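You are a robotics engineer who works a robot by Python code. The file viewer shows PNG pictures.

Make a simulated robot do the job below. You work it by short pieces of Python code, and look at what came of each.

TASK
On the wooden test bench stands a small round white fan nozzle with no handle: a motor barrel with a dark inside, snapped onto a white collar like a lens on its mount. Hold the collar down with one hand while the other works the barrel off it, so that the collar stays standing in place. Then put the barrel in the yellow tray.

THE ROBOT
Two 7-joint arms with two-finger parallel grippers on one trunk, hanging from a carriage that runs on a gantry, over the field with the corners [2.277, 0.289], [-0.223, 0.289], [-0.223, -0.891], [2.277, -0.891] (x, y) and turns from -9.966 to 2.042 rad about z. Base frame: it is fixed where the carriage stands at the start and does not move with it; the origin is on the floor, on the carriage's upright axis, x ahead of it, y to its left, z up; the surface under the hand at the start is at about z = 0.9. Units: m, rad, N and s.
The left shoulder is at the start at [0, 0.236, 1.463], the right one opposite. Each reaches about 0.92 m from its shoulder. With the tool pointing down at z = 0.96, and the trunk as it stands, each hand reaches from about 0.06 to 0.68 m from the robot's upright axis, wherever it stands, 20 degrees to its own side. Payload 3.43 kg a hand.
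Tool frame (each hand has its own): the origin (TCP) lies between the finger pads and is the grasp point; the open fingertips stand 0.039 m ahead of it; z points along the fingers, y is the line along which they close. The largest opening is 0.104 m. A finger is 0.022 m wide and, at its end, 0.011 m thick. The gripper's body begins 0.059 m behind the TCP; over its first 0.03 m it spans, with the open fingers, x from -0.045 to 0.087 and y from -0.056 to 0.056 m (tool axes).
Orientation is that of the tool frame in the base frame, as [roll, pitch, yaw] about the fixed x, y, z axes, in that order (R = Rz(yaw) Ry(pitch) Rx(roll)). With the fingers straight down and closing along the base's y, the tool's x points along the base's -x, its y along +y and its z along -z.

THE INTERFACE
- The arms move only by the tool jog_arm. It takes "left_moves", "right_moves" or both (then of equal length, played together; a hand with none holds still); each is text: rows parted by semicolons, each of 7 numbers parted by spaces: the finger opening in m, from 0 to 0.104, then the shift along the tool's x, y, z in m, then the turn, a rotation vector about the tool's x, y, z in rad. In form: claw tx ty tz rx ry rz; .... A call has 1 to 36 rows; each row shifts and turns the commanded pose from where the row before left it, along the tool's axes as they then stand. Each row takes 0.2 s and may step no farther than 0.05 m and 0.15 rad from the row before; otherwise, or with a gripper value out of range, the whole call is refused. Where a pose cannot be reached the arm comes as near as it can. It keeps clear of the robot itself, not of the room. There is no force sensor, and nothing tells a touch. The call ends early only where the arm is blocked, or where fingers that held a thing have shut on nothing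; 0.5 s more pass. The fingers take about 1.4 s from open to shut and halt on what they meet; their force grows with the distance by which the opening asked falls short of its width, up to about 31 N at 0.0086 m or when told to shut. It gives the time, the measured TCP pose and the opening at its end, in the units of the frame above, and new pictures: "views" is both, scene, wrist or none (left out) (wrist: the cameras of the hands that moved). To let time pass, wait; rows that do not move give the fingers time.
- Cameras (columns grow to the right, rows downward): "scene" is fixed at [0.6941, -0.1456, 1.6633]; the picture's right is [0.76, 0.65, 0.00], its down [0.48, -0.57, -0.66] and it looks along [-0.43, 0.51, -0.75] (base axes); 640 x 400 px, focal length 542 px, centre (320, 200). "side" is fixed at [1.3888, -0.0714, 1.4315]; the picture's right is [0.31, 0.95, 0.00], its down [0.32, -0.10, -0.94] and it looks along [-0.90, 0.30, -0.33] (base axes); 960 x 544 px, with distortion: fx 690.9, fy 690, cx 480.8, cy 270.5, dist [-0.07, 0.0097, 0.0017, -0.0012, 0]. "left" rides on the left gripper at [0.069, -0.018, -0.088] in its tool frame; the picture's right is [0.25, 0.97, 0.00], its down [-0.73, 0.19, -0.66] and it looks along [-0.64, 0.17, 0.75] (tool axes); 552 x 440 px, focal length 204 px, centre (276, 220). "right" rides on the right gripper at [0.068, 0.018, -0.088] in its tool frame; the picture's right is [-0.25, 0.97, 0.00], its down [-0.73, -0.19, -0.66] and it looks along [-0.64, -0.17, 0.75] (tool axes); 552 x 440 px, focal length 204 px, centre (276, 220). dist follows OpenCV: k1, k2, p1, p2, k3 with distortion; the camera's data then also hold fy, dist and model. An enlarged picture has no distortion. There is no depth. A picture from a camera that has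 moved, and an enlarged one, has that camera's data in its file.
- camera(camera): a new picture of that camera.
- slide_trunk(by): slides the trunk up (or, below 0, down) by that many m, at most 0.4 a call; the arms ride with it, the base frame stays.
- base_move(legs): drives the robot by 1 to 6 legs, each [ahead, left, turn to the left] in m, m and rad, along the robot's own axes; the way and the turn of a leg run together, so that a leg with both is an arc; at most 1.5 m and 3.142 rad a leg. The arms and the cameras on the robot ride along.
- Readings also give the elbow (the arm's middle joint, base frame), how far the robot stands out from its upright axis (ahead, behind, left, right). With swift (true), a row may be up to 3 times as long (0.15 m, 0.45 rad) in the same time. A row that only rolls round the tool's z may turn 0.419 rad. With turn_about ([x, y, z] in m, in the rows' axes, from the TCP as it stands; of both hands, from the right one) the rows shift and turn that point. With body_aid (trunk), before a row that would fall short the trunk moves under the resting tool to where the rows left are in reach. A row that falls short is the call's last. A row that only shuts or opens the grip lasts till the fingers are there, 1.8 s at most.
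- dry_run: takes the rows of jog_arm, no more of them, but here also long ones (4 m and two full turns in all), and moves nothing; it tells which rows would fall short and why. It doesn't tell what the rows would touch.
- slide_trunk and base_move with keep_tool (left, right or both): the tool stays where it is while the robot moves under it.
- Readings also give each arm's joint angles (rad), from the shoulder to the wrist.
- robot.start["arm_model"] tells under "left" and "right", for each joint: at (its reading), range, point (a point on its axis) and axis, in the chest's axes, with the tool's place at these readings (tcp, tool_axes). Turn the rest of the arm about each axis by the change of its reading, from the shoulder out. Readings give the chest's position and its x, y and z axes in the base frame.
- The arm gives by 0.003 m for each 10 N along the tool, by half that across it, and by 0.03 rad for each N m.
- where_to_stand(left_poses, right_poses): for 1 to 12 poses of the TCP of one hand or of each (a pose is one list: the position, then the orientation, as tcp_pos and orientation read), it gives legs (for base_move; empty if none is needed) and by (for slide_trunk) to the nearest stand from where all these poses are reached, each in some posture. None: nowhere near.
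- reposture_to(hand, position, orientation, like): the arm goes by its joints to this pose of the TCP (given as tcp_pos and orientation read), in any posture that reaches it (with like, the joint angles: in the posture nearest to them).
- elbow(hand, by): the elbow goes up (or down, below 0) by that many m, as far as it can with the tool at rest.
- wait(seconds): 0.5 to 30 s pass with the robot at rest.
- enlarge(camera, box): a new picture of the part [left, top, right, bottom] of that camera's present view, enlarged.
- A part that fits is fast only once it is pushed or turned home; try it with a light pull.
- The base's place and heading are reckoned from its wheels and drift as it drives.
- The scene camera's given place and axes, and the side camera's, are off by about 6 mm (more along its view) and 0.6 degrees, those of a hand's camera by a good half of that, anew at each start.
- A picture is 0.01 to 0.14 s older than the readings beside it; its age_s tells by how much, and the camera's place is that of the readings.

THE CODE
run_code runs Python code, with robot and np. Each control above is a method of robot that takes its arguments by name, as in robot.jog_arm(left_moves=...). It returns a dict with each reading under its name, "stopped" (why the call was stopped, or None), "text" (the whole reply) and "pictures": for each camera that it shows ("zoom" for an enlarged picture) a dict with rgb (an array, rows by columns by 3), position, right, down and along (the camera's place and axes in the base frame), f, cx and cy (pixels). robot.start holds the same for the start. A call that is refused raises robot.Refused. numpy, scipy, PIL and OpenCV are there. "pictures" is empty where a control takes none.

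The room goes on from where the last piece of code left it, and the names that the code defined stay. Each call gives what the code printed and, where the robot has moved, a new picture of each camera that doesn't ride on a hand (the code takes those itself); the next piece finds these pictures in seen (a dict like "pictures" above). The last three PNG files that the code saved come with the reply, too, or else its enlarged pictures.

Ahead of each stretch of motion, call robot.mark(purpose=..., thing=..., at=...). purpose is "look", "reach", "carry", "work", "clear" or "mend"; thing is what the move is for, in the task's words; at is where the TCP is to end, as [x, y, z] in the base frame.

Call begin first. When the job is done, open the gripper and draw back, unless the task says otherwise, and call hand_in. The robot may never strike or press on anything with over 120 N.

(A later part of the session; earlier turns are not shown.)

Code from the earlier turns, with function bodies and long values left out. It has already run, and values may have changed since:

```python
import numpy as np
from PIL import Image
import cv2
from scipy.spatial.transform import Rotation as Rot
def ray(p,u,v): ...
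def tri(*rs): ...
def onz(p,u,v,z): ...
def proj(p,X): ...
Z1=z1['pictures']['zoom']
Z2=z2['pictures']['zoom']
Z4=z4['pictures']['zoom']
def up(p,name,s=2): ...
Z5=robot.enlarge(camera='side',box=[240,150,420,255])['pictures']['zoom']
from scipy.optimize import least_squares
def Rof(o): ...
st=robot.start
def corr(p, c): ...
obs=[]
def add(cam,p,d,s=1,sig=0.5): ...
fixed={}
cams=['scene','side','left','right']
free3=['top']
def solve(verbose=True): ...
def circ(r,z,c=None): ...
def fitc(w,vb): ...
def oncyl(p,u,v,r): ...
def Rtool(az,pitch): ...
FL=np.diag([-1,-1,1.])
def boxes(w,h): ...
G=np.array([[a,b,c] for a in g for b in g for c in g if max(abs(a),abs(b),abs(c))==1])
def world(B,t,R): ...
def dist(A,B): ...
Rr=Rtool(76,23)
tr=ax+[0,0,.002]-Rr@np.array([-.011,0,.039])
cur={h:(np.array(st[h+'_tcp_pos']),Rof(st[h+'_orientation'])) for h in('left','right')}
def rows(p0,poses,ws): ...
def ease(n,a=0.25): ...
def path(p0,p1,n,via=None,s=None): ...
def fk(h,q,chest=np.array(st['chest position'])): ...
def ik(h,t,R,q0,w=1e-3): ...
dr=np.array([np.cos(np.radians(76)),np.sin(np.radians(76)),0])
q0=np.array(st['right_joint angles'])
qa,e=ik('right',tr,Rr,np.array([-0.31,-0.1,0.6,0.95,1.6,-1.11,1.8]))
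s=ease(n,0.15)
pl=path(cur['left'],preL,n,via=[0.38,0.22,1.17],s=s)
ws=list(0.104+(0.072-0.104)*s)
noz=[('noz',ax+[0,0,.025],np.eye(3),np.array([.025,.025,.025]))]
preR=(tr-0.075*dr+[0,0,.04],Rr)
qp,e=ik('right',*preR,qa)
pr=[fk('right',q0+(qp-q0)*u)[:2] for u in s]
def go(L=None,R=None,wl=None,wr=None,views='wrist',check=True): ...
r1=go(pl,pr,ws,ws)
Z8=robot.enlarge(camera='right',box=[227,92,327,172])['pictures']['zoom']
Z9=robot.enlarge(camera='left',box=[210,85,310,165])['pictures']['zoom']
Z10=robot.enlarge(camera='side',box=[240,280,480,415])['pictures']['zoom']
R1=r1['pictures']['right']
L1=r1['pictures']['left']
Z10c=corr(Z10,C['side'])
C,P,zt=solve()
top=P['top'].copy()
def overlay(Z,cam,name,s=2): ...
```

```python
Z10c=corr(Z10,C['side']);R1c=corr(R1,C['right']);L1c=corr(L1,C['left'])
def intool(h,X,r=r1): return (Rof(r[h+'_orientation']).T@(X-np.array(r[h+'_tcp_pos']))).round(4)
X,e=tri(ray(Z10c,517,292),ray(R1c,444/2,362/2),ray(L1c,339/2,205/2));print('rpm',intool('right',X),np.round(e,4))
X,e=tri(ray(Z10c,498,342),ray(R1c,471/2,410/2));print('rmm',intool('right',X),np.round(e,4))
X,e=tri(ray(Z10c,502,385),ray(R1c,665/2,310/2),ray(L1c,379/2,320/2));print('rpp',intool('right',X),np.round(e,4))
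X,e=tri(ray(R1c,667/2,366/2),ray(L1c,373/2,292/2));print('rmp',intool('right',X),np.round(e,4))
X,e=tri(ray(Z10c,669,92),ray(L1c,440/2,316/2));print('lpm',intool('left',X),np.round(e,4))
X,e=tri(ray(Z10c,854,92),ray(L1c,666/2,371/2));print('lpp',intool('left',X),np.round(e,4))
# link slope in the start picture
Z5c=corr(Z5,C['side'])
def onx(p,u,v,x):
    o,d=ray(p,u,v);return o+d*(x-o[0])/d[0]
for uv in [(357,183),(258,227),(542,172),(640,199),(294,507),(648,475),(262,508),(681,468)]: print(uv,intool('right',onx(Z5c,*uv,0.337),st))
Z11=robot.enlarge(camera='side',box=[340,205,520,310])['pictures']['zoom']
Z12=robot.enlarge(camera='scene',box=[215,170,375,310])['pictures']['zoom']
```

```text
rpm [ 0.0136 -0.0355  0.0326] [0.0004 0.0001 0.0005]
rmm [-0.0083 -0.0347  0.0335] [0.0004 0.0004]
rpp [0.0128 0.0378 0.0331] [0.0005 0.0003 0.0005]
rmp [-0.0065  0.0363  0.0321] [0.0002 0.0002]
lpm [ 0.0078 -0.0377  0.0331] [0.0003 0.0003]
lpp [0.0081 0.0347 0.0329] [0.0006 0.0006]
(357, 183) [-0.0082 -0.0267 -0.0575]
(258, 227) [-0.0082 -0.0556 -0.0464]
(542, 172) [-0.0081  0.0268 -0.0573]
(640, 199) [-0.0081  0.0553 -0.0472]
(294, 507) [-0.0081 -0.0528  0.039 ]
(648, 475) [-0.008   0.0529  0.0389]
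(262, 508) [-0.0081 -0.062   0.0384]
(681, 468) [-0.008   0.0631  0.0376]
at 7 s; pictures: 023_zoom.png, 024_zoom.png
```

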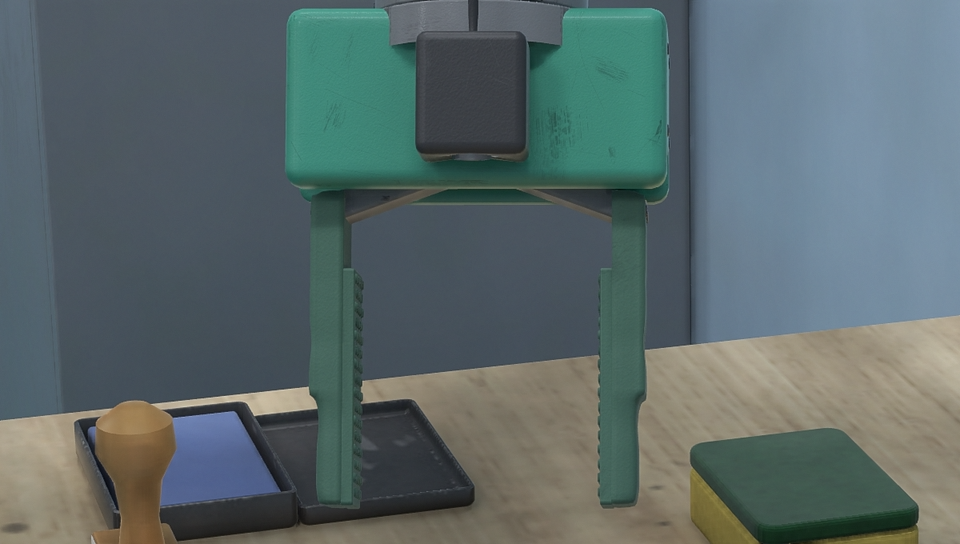

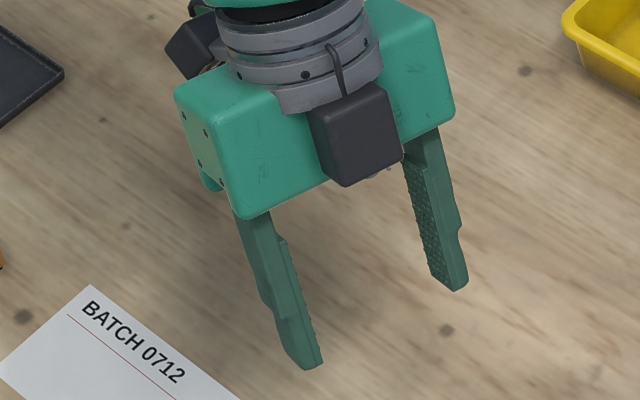

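```python
tipz=lambda w:0.039-0.182*(0.1042-w)
snaps={0:st,1:r1}
obs2=[]  # cam, pic, snap, key, uv, sig
for cam,p,k,uv,sig in obs:
    sn=1 if any(p is q for q in (Z8,Z9,R1,L1)) else 0
    obs2.append((cam,p,sn,k,uv,sig))
def add2(cam,p,sn,d,s=1,sig=0.5):
    for k,uv in d.items(): obs2.append((cam,p,sn,k,np.array(uv)/s,sig))
add2('right',R1,1,dict(rpm=(444,362),rmm=(471,410),rpp=(665,310),rmp=(667,366)),2,1)
add2('left',L1,1,dict(lpm=(440,316),lpp=(666,371),lmp=(642,416),rpm=(339,205),rpp=(379,320),rmp=(373,292)),2,1.2)
add2('side',Z10,1,dict(rpm=(517,292),rmm=(498,342),rpp=(502,385)),1,3)
add2('side',Z11,1,dict(lpm=(359,509),lpp=(600,508)),1,3)
add2('scene',Z12,1,dict(lmp=(452,293),lpp=(428,274)),1,3)
isf=lambda k:len(k)==3 and k[0] in 'lr' and k[1] in 'mp' and k[2] in 'mp'
def solve2():
    names=sorted({o[3] for o in obs2 if not isf(o[3])})
    hs=[(sn,h) for sn in snaps for h in('left','right')]
    o1=27;o2=o1+6*len(hs)
    def init(n):
        if n in P: return P[n]
        return tri(*[ray(o[1],*o[4]) for o in obs2 if o[3]==n])[0]
    x0=np.concatenate([np.concatenate([C[c] for c in cams]),[zt,.0105,0.0005],np.zeros(6*len(hs))]+[init(n) for n in names])
    T={(sn,h):(np.array(snaps[sn][h+'_tcp_pos']),Rof(snaps[sn][h+'_orientation']),snaps[sn][h+'_width']) for sn,h in hs}
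    def res(x):
        Cc={c:x[6*i:6*i+6] for i,c in enumerate(cams)}
        E={k:(x[o1+6*i:o1+6*i+3],Rot.from_rotvec(x[o1+6*i+3:o1+6*i+6]).as_matrix()) for i,k in enumerate(hs)}
        Pp={n:x[o2+3*i:o2+3+3*i] for i,n in enumerate(names)}
        r=[];cache={}
        for cam,p,sn,k,uv,sig in obs2:
            if id(p) not in cache:
                q=corr(p,Cc[cam])
                if cam in('left','right'):
                    t=T[sn,cam][0];dt,dR=E[sn,cam]
                    q['position']=t+dt+dR@(q['position']-t)
                    for a in('right','down','along'): q[a]=dR@q[a]
                cache[id(p)]=q
            if isf(k):
                h='left' if k[0]=='l' else 'right';t,R,w=T[sn,h];dt,dR=E[sn,h];sg={'m':-1,'p':1}
                X=t+dt+dR@R@np.array([sg[k[1]]*x[25],sg[k[2]]*(w/2+x[26]),tipz(w)])
            else: X=Pp[k]
            r+=list((proj(cache[id(p)],X)[0]-uv)/sig)
        for n in names:
            if n not in free3: r.append((Pp[n][2]-x[24])/0.0003)
        for c in cams:
            s=1 if c in('scene','side') else 0.55
            r+=list(Cc[c][:3]/(np.array([.004,.004,.007])*s))+list(Cc[c][3:]/(0.007*s))
        r+=list(x[o1:o2]/np.tile([.001]*3+[.003]*3,len(hs)))
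        return np.array(r)
    sol=least_squares(res,x0,x_scale=0.01,max_nfev=8);x=sol.x
    print('cost',sol.cost,len(obs2),x[24:27])
    E={k:x[o1+6*i:o1+6*i+6] for i,k in enumerate(hs)}
    for k in hs: print(k,E[k].round(4))
    Pn={n:x[o2+3*i:o2+3+3*i] for i,n in enumerate(names)}
    print({n:Pn[n].round(4) for n in free3})
    for o,e in zip(obs2,sol.fun[:2*len(obs2)].reshape(-1,2)):
        if abs(e).max()>1.8: print(o[0],o[2],o[3],e.round(1))
    return {c:x[6*i:6*i+6] for i,c in enumerate(cams)},Pn,x[24],E
C,P,zt,E=solve2()
top=P['top'].copy();top[:2]=P['pin'][:2];ax=np.array([top[0],top[1],zt])
_boxes=boxes
def boxes2(w,h):
    return [(n,c+(np.array([0,0,tipz(w)-.039]) if n in('tip','fin') else 0),r,e if n!='cam' else np.array([.015,.015,.013])) for n,c,r,e in _boxes(w,h)]
Rr=Rtool(76,24.5); tr=ax+.002*dr+[0,0,.003]-Rr@np.array([-.011,0,tipz(.049)])
A=world(boxes2(.049,'right'),tr,Rr)
print(tr,[(n,round(float(((G*e)@r.T+c)[:,2].min()-zt),4)) for n,c,r,e in A])
for pitch in(80,75,70,65):
    for az in (-104,-30,-22,-14,0,10):
        Rl=Rtool(az,pitch)@FL
        tl=ax+[0,0,.037]-Rl@np.array([0.002,0,tipz(.045)])
        d=dist(A,world(boxes2(.046,'left'),tl,Rl));print(pitch,az,{k:(float(v[0]),)+v[1:] for k,v in d.items()})
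```

```text
cost 53.86396245382042 89 [0.90070978 0.01033853 0.00107389]
(0, 'left') [ 0.      0.0002  0.0001 -0.001  -0.0003  0.0032]
(0, 'right') [-0.0007  0.0003  0.      0.0004  0.0017 -0.0002]
(1, 'left') [ 0.0001 -0.0007 -0.0006  0.003  -0.001   0.0004]
(1, 'right') [ 0.0007  0.0004  0.0004 -0.0013  0.0017  0.0002]
{'top': array([0.4783, 0.1235, 0.951 ]), 'pin': array([0.4783, 0.1236, 0.9445])}
right 0 rpm [-0.4 -2.8]
right 0 rmm [-0.9 -2.3]
right 0 rpp [-0.5 -3. ]
right 0 rmp [-0.4 -3. ]
left 0 lmm [-1.2  1.9]
left 0 lpp [-2.2  0.1]
right 1 rpm [1.1 1.8]
right 1 rpp [-0.8  1.9]
right 1 rmp [0.6 1.9]
[0.47353316 0.10441358 0.92572622] [('tip', 0.003), ('fin', 0.0154), ('tip', 0.003), ('fin', 0.0154), ('body', 0.0258), ('box', 0.0094), ('wrist', 0.0376), ('cam', 0.115)]
80 -104 {'f': (0.0047, 'tip', 'tip'), 'b': (0.0254, 'cam', 'box')}
80 -30 {'f': (0.0055, 'fin', 'tip'), 'b': (0.01, 'cam', 'body')}
80 -22 {'f': (0.0097, 'fin', 'tip'), 'b': (0.0026, 'cam', 'body')}
80 -14 {'f': (0.0117, 'fin', 'tip'), 'b': (0.0001, 'cam', 'body')}
80 0 {'f': (0.0038, 'fin', 'tip'), 'b': (-0.0, 'cam', 'body')}
80 10 {'f': (-0.0007, 'fin', 'tip'), 'b': (-0.0021, 'cam', 'body')}
75 -104 {'f': (0.0058, 'tip', 'tip'), 'b': (0.0339, 'cam', 'box')}
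75 -30 {'f': (0.0048, 'fin', 'tip'), 'b': (0.0177, 'cam', 'body')}
75 -22 {'f': (0.0087, 'fin', 'tip'), 'b': (0.0102, 'cam', 'body')}
75 -14 {'f': (0.0119, 'fin', 'tip'), 'b': (0.0031, 'cam', 'body')}
75 0 {'f': (0.004, 'fin', 'tip'), 'b': (-0.0, 'cam', 'body')}
75 10 {'f': (0.0003, 'fin', 'tip'), 'b': (-0.0021, 'cam', 'body')}
70 -104 {'f': (0.0069, 'tip', 'tip'), 'b': (0.0426, 'cam', 'box')}
70 -30 {'f': (0.0041, 'fin', 'tip'), 'b': (0.0256, 'cam', 'body')}
70 -22 {'f': (0.0078, 'fin', 'tip'), 'b': (0.0178, 'cam', 'body')}
70 -14 {'f': (0.0116, 'fin', 'tip'), 'b': (0.0104, 'cam', 'body')}
70 0 {'f': (0.0044, 'fin', 'tip'), 'b': (-0.0, 'cam', 'body')}
70 10 {'f': (0.0012, 'fin', 'tip'), 'b': (-0.0021, 'cam', 'body')}
65 -104 {'f': (0.0078, 'tip', 'tip'), 'b': (0.0514, 'cam', 'box')}
65 -30 {'f': (0.0033, 'fin', 'tip'), 'b': (0.0266, 'body', 'fin')}
65 -22 {'f': (0.0066, 'fin', 'tip'), 'b': (0.0254, 'body', 'fin')}
65 -14 {'f': (0.0103, 'fin', 'tip'), 'b': (0.0179, 'cam', 'body')}
65 0 {'f': (0.0048, 'fin', 'tip'), 'b': (0.0051, 'cam', 'body')}
65 10 {'f': (0.0021, 'fin', 'tip'), 'b': (-0.0021, 'cam', 'body')}
at 7 s; pictures: none, as the robot has not moved
```

```python
Rl=Rtool(-23,68)@FL
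tl=ax+[0,0,.0375]-Rl@np.array([0.002,0,tipz(.045)])
errR=np.array(r1['right_tcp_pos'])-cur['right'][0]
errL=np.array(r1['left_tcp_pos'])-cur['left'][0]
gR=(tr-errR*0.7+[0,0,0.0005],Rr)
n=10
pr=path(cur['right'],gR,n,via=gR[0]-0.035*dr+[0,0,.008])
robot.mark(purpose='reach',thing='white collar',at=[float(v) for v in tr])
r2=go(None,pr,None,list(np.linspace(.072,.066,n)))
Z13=robot.enlarge(camera='right',box=[217,122,337,218])['pictures']['zoom']
Z14=robot.enlarge(camera='left',box=[200,70,330,174])['pictures']['zoom']
Z15=robot.enlarge(camera='side',box=[300,340,460,430])['pictures']['zoom']
```

```text
stopped None t 9.8
left [0.4166, 0.1647, 1.07] err [-0.0014  0.0021  0.0004] rot [-0.002 -0.     0.001] w 0.0711 [-0.133, -0.595, 0.719, 1.796, 2.656, 1.801, 2.409]
right [0.4748, 0.1047, 0.9278] err [ 0.0004 -0.0003  0.0012] rot [ 0.007 -0.001 -0.005] w 0.0666 [-0.34, -0.04, 0.621, 0.628, 1.593, -1.059, 1.714]
at 10 s; pictures: scene, side, 027_zoom.png, 028_zoom.png, 029_zoom.png
```

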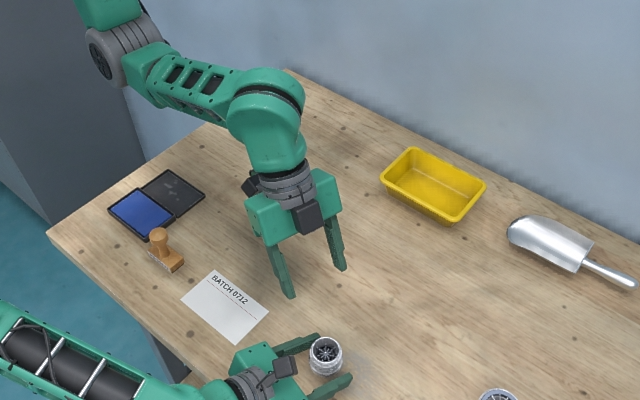

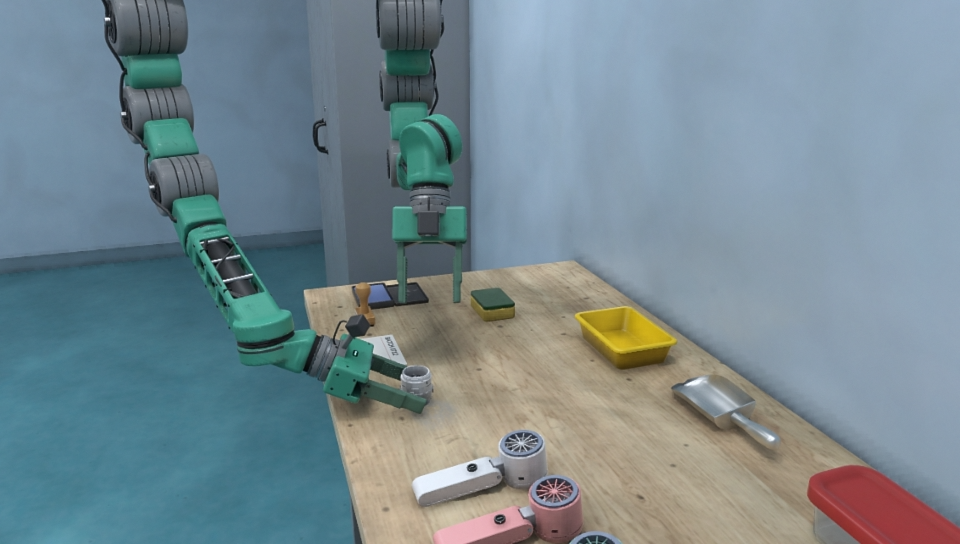

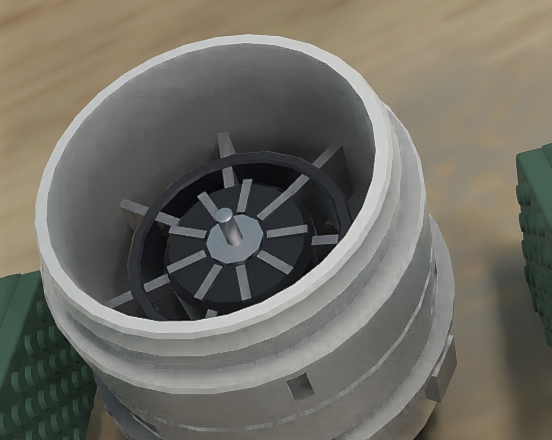

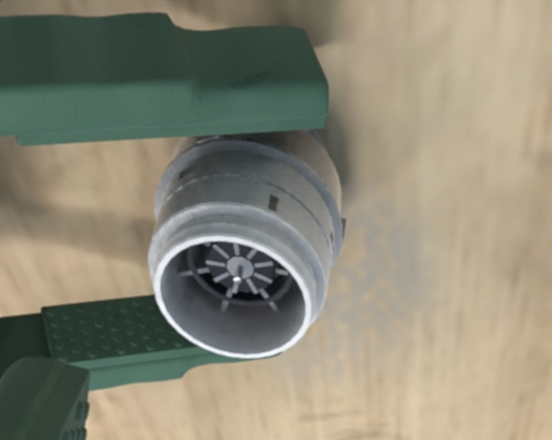

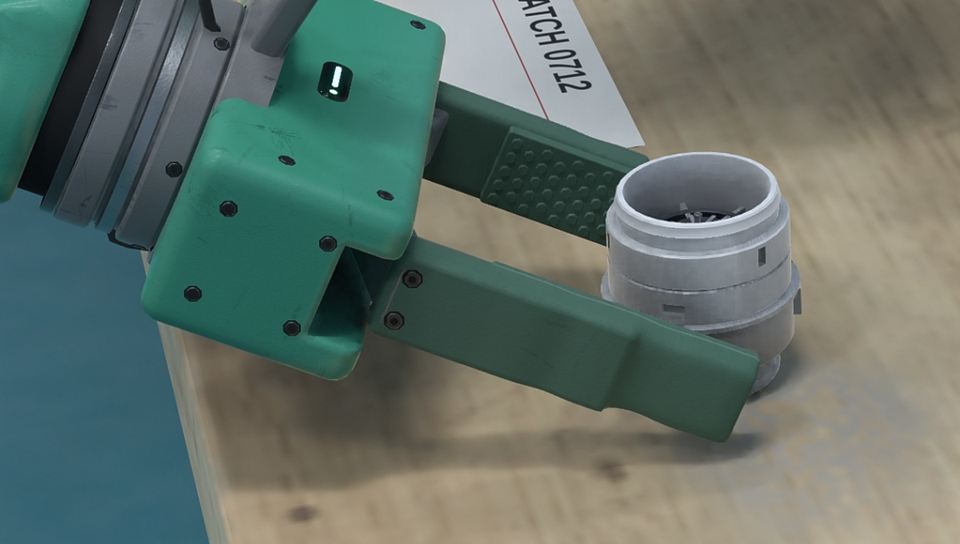

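```python
Z13c=corr(Z13,C['right']);Z14c=corr(Z14,C['left']);Z15c=corr(Z15,C['side'])
print('pin pred',proj(Z13c,P['pin']),'obs 224,215',proj(Z14c,P['pin']),proj(Z15c,P['pin']))
t=np.array(r2['right_tcp_pos']);R=Rof(r2['right_orientation']);w=r2['right_width']
for nm,l in dict(rpp=[.0105,w/2+.001,tipz(w)],rpm=[.0105,-w/2-.001,tipz(w)],outlow=[-.0105,w/2+.010,tipz(w)]).items():
    X=t+R@np.array(l);print(nm,(X-ax).round(4),proj(Z13c,X).round(),proj(Z14c,X).round(),proj(Z15c,X).round())
print('axis in tool',intool('right',ax+[0,0,.02],r2))
X,e=tri(ray(Z13c,224,215),ray(Z15c,699,215),ray(Z14c,236,280));print(X,intool('right',X,r2),e)
X,e=tri(ray(Z13c,517,153),ray(Z15c,761,353));print(X-ax,intool('right',X,r2),e)
```

```text
pin pred [[229.93147358 192.31740848]] obs 224,215 [[237.6758678  279.21830459]] [[697.3134986  213.43298444]]
rpp [0.038  0.0052 0.0235] [[514. 143.]] [[285. 330.]] [[756. 354.]]
rpm [-0.0285  0.0222  0.0236] [[ 45. 256.]] [[323. 121.]] [[758. 221.]]
outlow [ 0.0446 -0.0053  0.0043] [[588. 261.]] [[263. 300.]] [[723. 443.]]
axis in tool [ 0.0014 -0.0013  0.0204]
[0.47770227 0.12317777 0.94371471] [ 0.0221 -0.0018  0.0105] [np.float64(0.0016265669434559794), np.float64(0.0009779690639880397), np.float64(0.0011890273334816516)]
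[0.03796007 0.0055913  0.02267977] [0.0099 0.0342 0.0328] [np.float64(0.0011552304357427638), np.float64(0.0011552304357428322)]
at 10 s; pictures: none, as the robot has not moved
```

```python
gR2=(cur['right'][0]-0.0014*Rr[:,1]-[0,0,.0018],Rr)
Rl=Rtool(-21,68)@FL
tl=ax+[-.0003,-.0002,.0378]-Rl@np.array([0.002,0,tipz(.045)])
n=14
gL=(tl-errL*0.7,Rl)
pl=path(cur['left'],gL,n,via=gL[0]+[-.012,.004,.06])
wl=list(np.linspace(.071,.061,n))
A=world(boxes2(.049,'right'),*gR2)
for b,w in list(zip(pl,wl))[-7:]: print(dist(A,world(boxes2(w,'left'),*b)), (b[0]+b[1]@[0,0,tipz(w)]-ax).round(3))
pr=path(cur['right'],gR2,2)+[gR2]*(n-2)
wr=[.060,.054,.048,.042]+[.036]*(n-4)
robot.mark(purpose='reach',thing='motor barrel, with the collar held by the other hand',at=[float(v) for v in tl])
r3=go(pl,pr,wl,wr)
Z16=robot.enlarge(camera='right',box=[185,90,375,242])['pictures']['zoom']
Z17=robot.enlarge(camera='left',box=[195,110,355,238])['pictures']['zoom']
Z18=robot.enlarge(camera='side',box=[337,330,497,420])['pictures']['zoom']
```

```text
{'f': (np.float64(0.0292), 'fin', 'tip'), 'b': (np.float64(0.0229), 'body', 'tip')} [-0.01   0.006  0.082]
{'f': (np.float64(0.0205), 'fin', 'tip'), 'b': (np.float64(0.0195), 'body', 'tip')} [-0.007  0.003  0.073]
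{'f': (np.float64(0.0132), 'fin', 'tip'), 'b': (np.float64(0.0183), 'body', 'tip')} [-0.003  0.001  0.063]
{'f': (np.float64(0.0101), 'fin', 'tip'), 'b': (np.float64(0.0177), 'body', 'fin')} [-0.    -0.001  0.053]
{'f': (np.float64(0.0089), 'fin', 'tip'), 'b': (np.float64(0.0152), 'body', 'fin')} [ 0.002 -0.002  0.044]
{'f': (np.float64(0.0081), 'fin', 'tip'), 'b': (np.float64(0.0149), 'body', 'fin')} [ 0.003 -0.003  0.039]
{'f': (np.float64(0.0076), 'fin', 'tip'), 'b': (np.float64(0.0156), 'body', 'fin')} [ 0.004 -0.003  0.036]
stopped None t 13.2
left [0.4703, 0.1254, 0.9634] err [-0.0006  0.0003 -0.0018] rot [-0.006 -0.     0.003] w 0.0606 [-0.199, -0.311, 0.552, 1.442, 2.756, 1.553, 2.513]
right [0.4741, 0.1051, 0.9258] err [ 0.0011 -0.0002  0.001 ] rot [ 0.006 -0.002 -0.001] w 0.0484 [-0.34, -0.035, 0.614, 0.625, 1.597, -1.063, 1.709]
at 13 s; pictures: scene, side, 033_zoom.png, 034_zoom.png, 035_zoom.png
```

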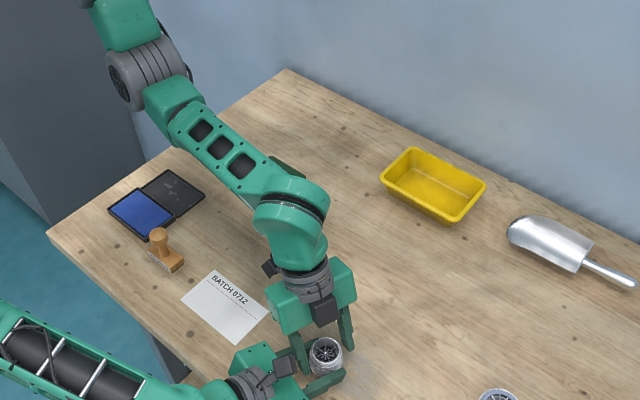

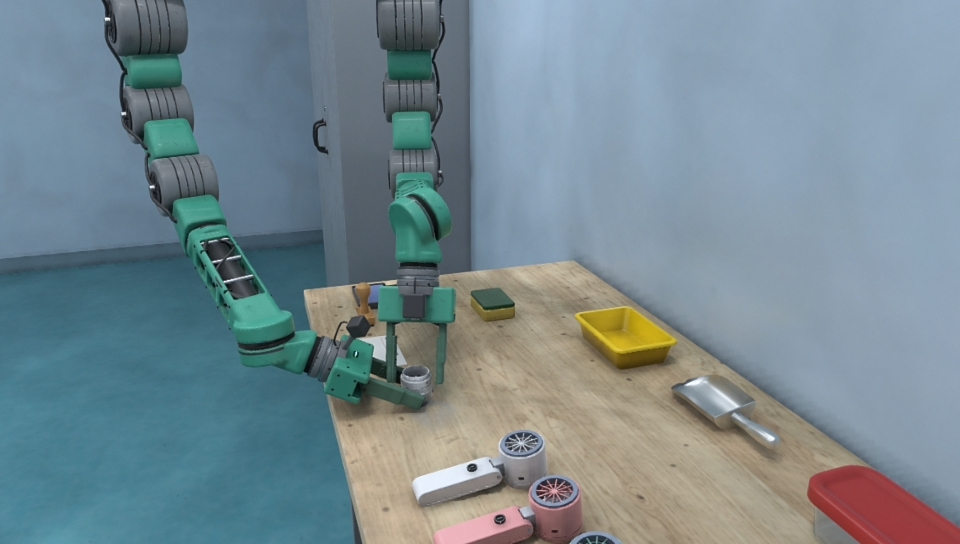

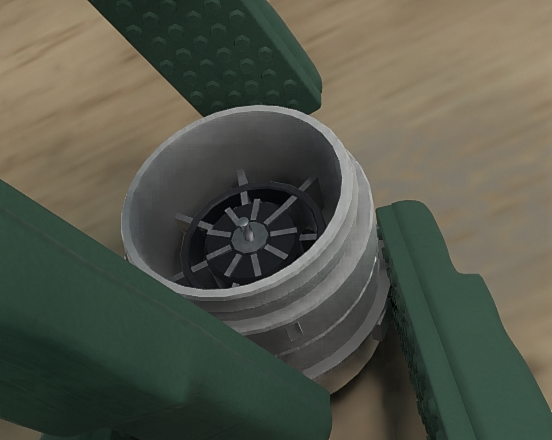

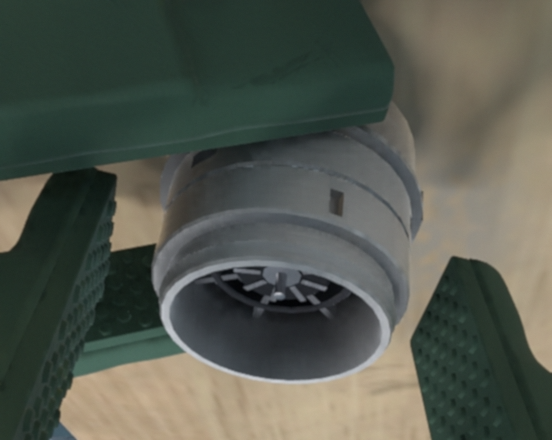

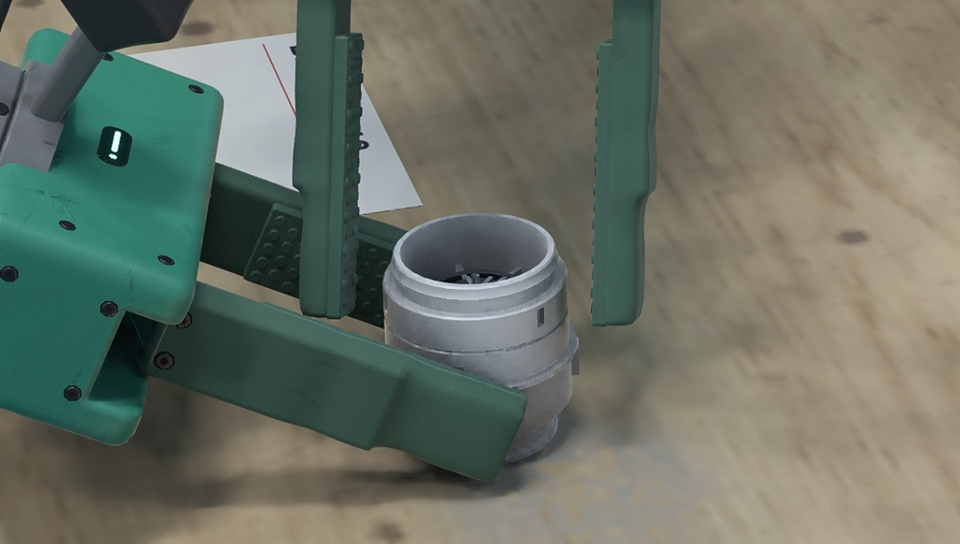

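```python
gL2=(cur['left'][0]+0.0005*Rl[:,1]+[0,0,.001],Rl)
robot.mark(purpose='reach',thing='motor barrel',at=[float(v) for v in gL2[0]])
r4=go([gL2]*6,None,[.055,.049,.043,.037,.032,.032],None)
Z16=robot.enlarge(camera='right',box=[185,90,375,242])['pictures']['zoom']
Z17=robot.enlarge(camera='left',box=[195,110,355,238])['pictures']['zoom']
Z18=robot.enlarge(camera='side',box=[337,330,497,420])['pictures']['zoom']
```

```text
stopped None t 15.3
left [0.4702, 0.1256, 0.9639] err [-0.0009  0.0001 -0.0023] rot [-0.003  0.     0.002] w 0.0458 [-0.201, -0.311, 0.553, 1.443, 2.752, 1.555, 2.513]
right [0.474, 0.1049, 0.9258] err [ 0.001  -0.0004  0.001 ] rot [ 0.008 -0.002  0.004] w 0.0484 [-0.34, -0.035, 0.616, 0.625, 1.597, -1.063, 1.709]
at 15 s; pictures: scene, side, 039_zoom.png, 040_zoom.png, 041_zoom.png
```

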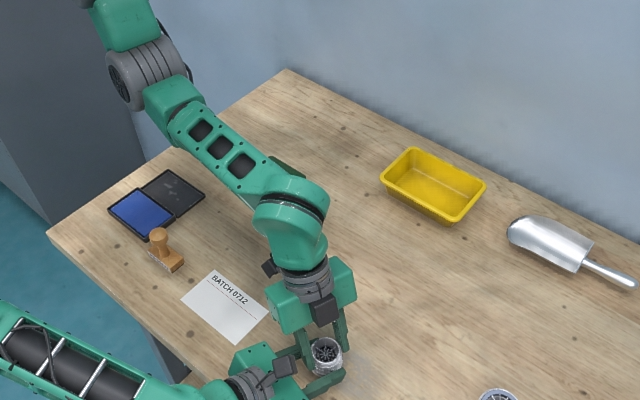

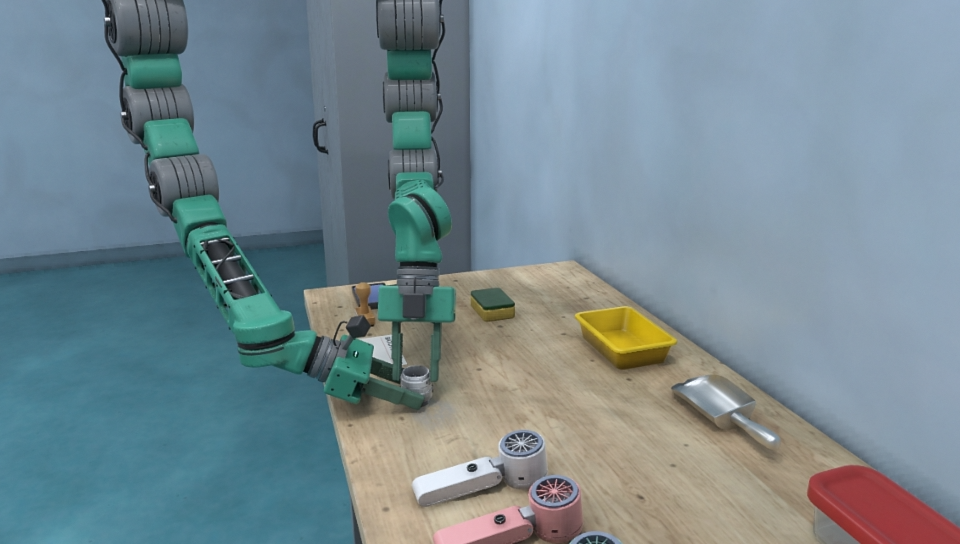

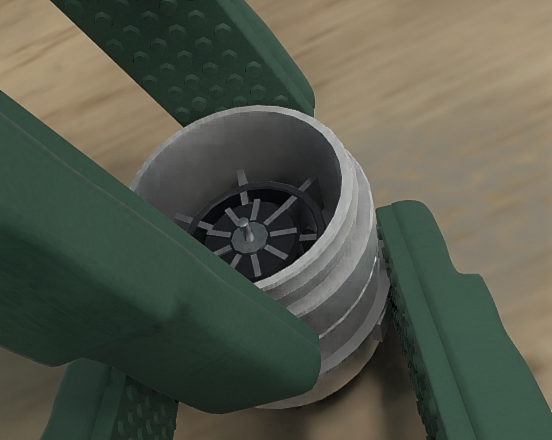

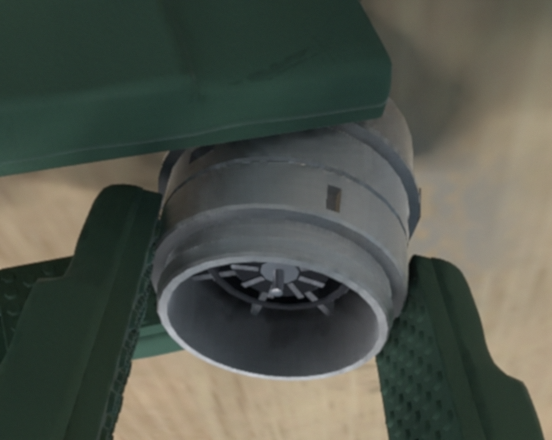

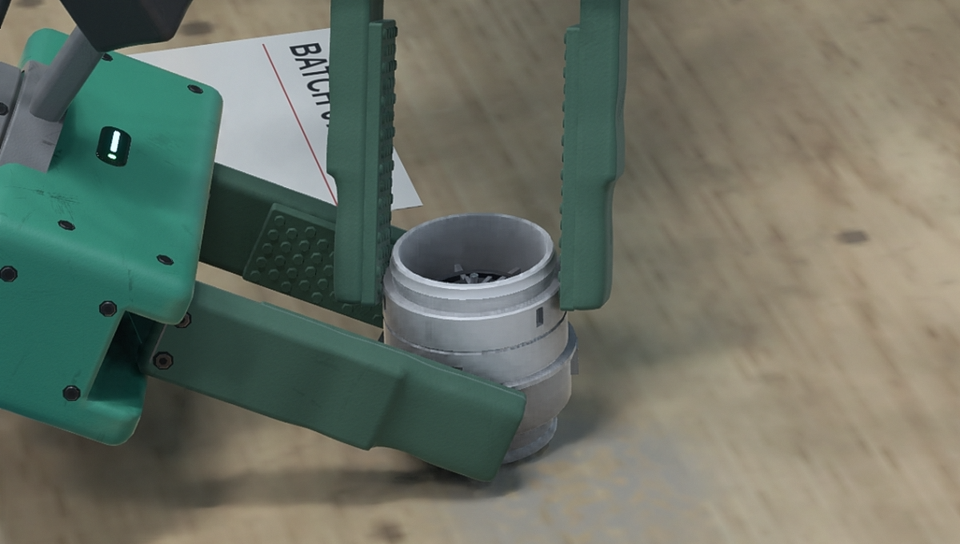

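```python
def look():
    global Z16,Z17,Z18
    Z16=robot.enlarge(camera='right',box=[185,90,375,242])['pictures']['zoom']
    Z17=robot.enlarge(camera='left',box=[195,110,355,238])['pictures']['zoom']
    Z18=robot.enlarge(camera='side',box=[337,330,497,420])['pictures']['zoom']
p0=cur['left']
pl=[(p0[0]+[0,0,d],p0[1]) for d in np.linspace(0,.008,6)[1:]]
robot.mark(purpose='work',thing='motor barrel',at=[float(v) for v in pl[-1][0]])
r5=go(pl,None,.032,None,views=None)
look()
```

```text
stopped None t 16.6
left [0.4714, 0.1262, 0.9679] err [ 0.0003  0.0007 -0.0063] rot [ 0.001 -0.     0.003] w 0.0458 [-0.202, -0.316, 0.559, 1.45, 2.742, 1.564, 2.515]
right [0.4731, 0.105, 0.9283] err [ 0.0001 -0.0003  0.0035] rot [ 0.011 -0.005  0.007] w 0.0484 [-0.34, -0.042, 0.621, 0.632, 1.6, -1.066, 1.71]
at 17 s; pictures: scene, side, 045_zoom.png, 046_zoom.png, 047_zoom.png
```

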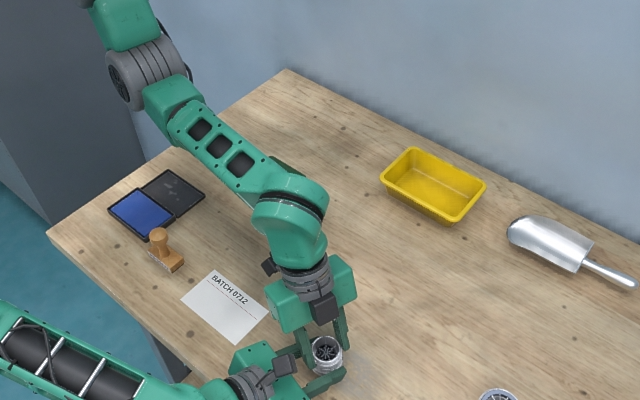

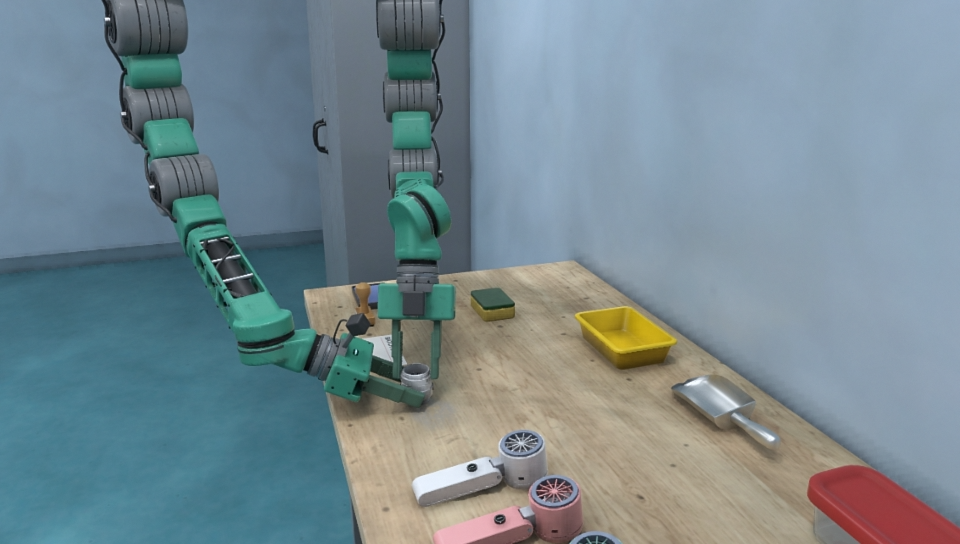

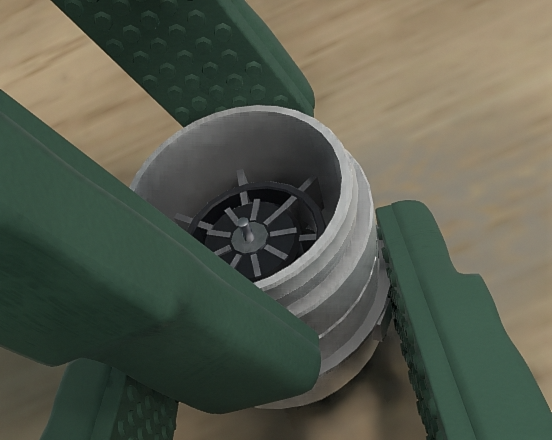

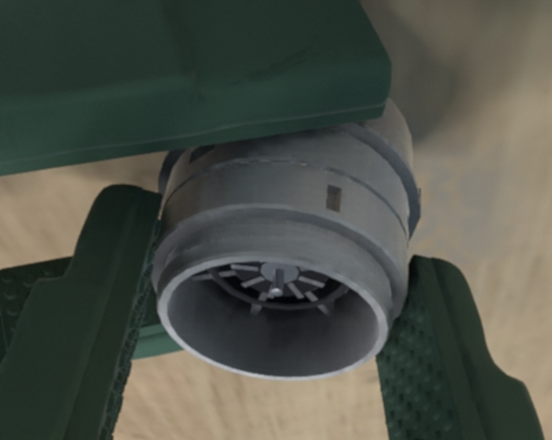

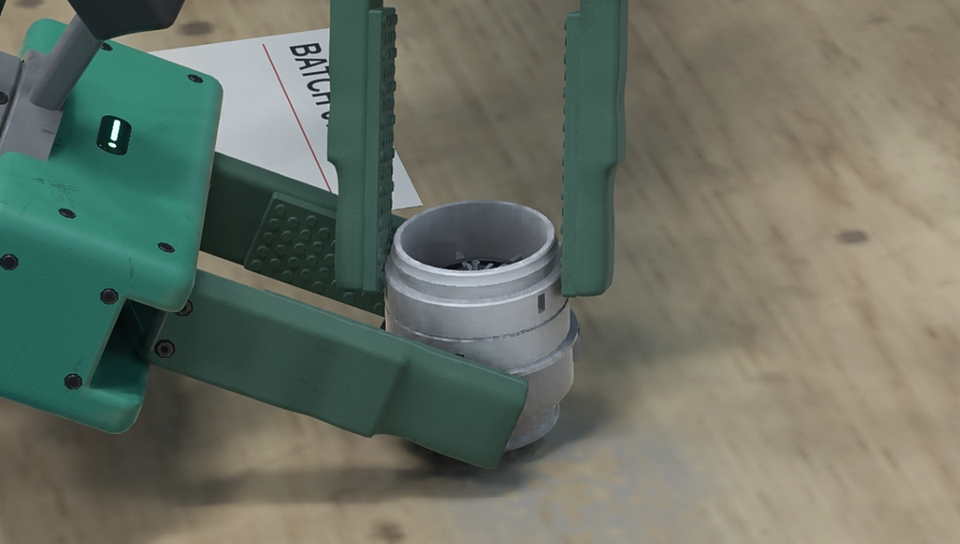

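```python
p0=cur['left'];q0_=cur['right']
u=np.linspace(0,1,6)[1:]
pl=[(p0[0]+[0,0,.0035*d],p0[1]) for d in u]
pr=[(q0_[0]-[0,0,.0035*d],q0_[1]) for d in u]
robot.mark(purpose='work',thing='motor barrel',at=[float(v) for v in pl[-1][0]])
r6=go(pl,pr,.032,.036,views=None)
look()
```

```text
stopped None t 17.8
left [0.4704, 0.1266, 0.969] err [-0.0007  0.0011 -0.0087] rot [0.    0.004 0.003] w 0.0458 [-0.201, -0.314, 0.562, 1.45, 2.737, 1.578, 2.51]
right [0.4737, 0.1069, 0.9285] err [0.0007 0.0016 0.0072] rot [ 0.017 -0.01   0.005] w 0.0484 [-0.34, -0.031, 0.611, 0.628, 1.613, -1.065, 1.695]
at 18 s; pictures: scene, side, 051_zoom.png, 052_zoom.png, 053_zoom.png
```

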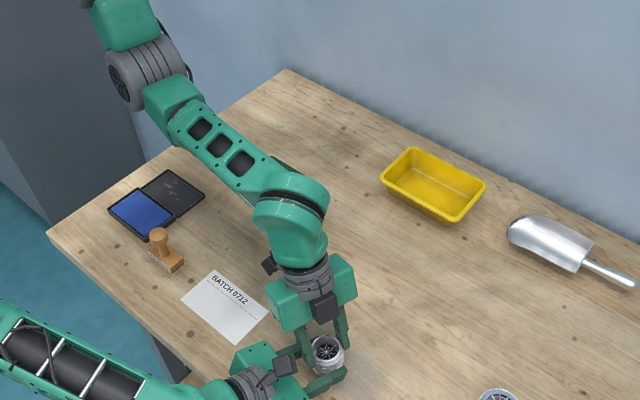

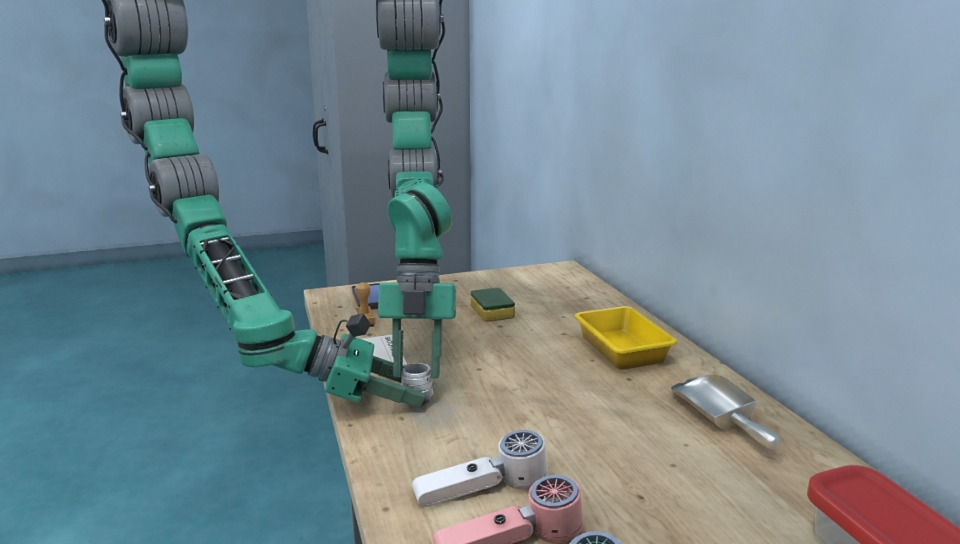

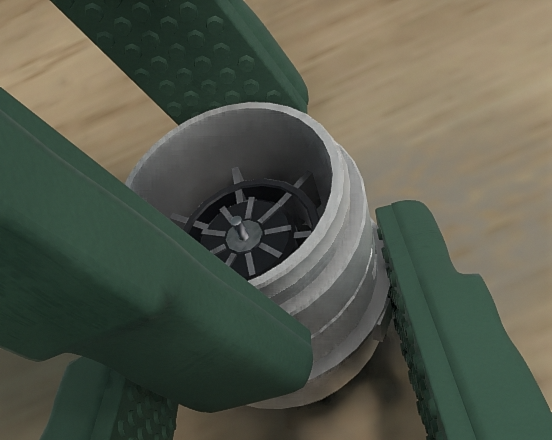

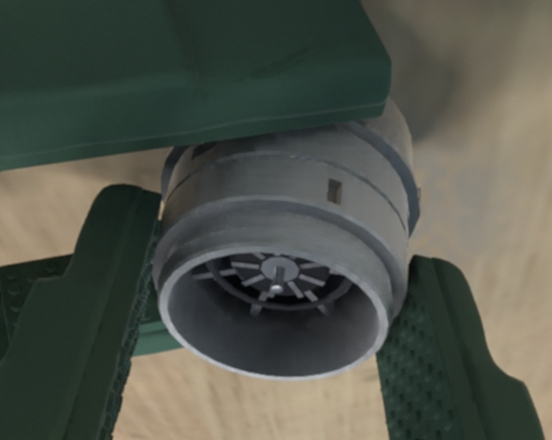

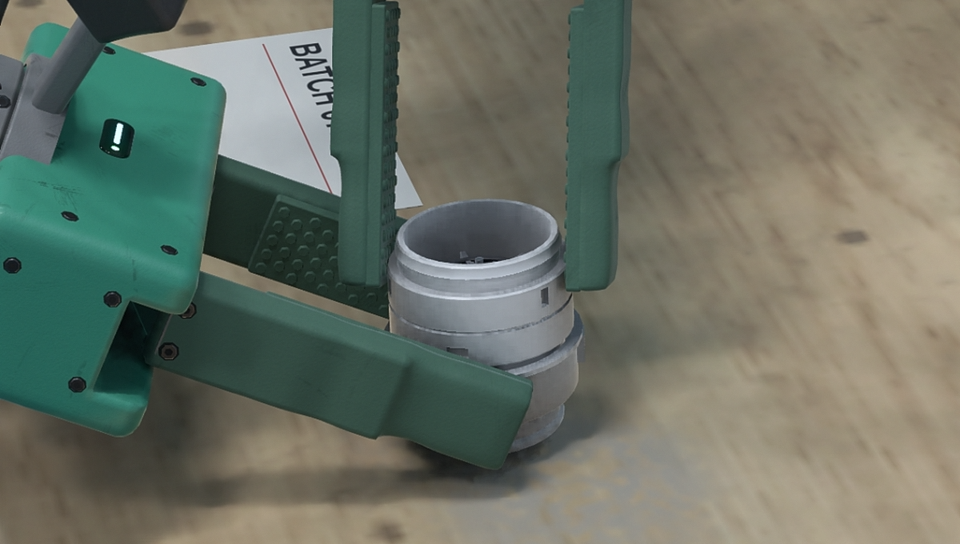

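```python
Za=robot.enlarge(camera='side',box=[377,355,457,415])['pictures']['zoom']
Zb=robot.enlarge(camera='scene',box=[285,325,365,390])['pictures']['zoom']
Zc=robot.enlarge(camera='left',box=[230,125,330,205])['pictures']['zoom']
```

```text
at 18 s; pictures: 055_zoom.png, 056_zoom.png, 057_zoom.png
```

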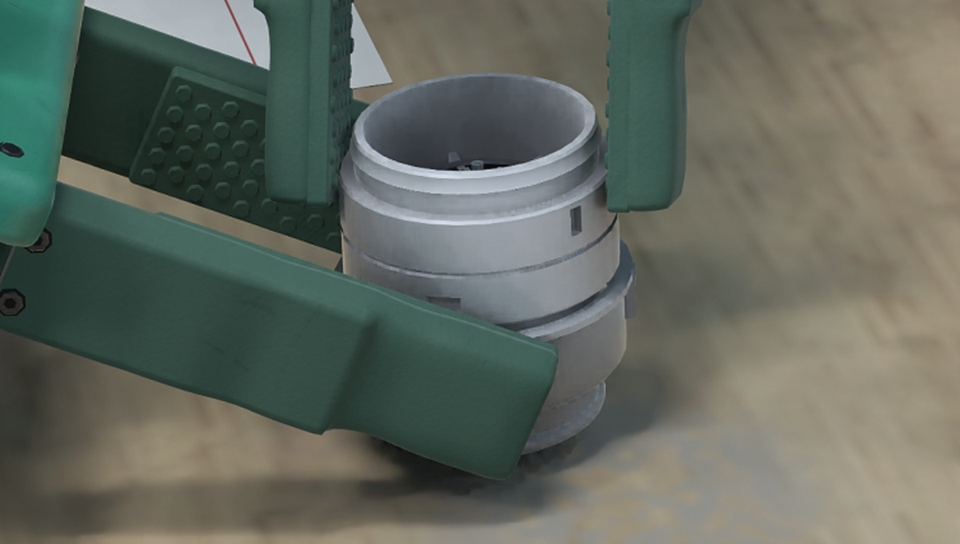

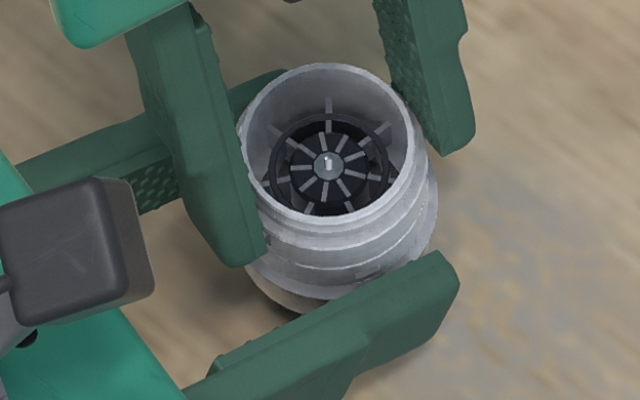

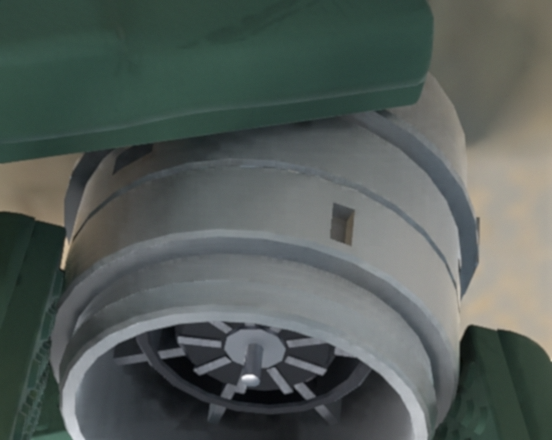

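```python
Zd=robot.enlarge(camera='right',box=[160,90,400,282])['pictures']['zoom']
Ze=robot.enlarge(camera='right',box=[275,150,355,214])['pictures']['zoom']
up(Zd,'a.png',2);up(Ze,'b.png',2);up(r3['pictures']['right'],'c.png',3)
```

```text
at 18 s; pictures: a.png, b.png, c.png
```

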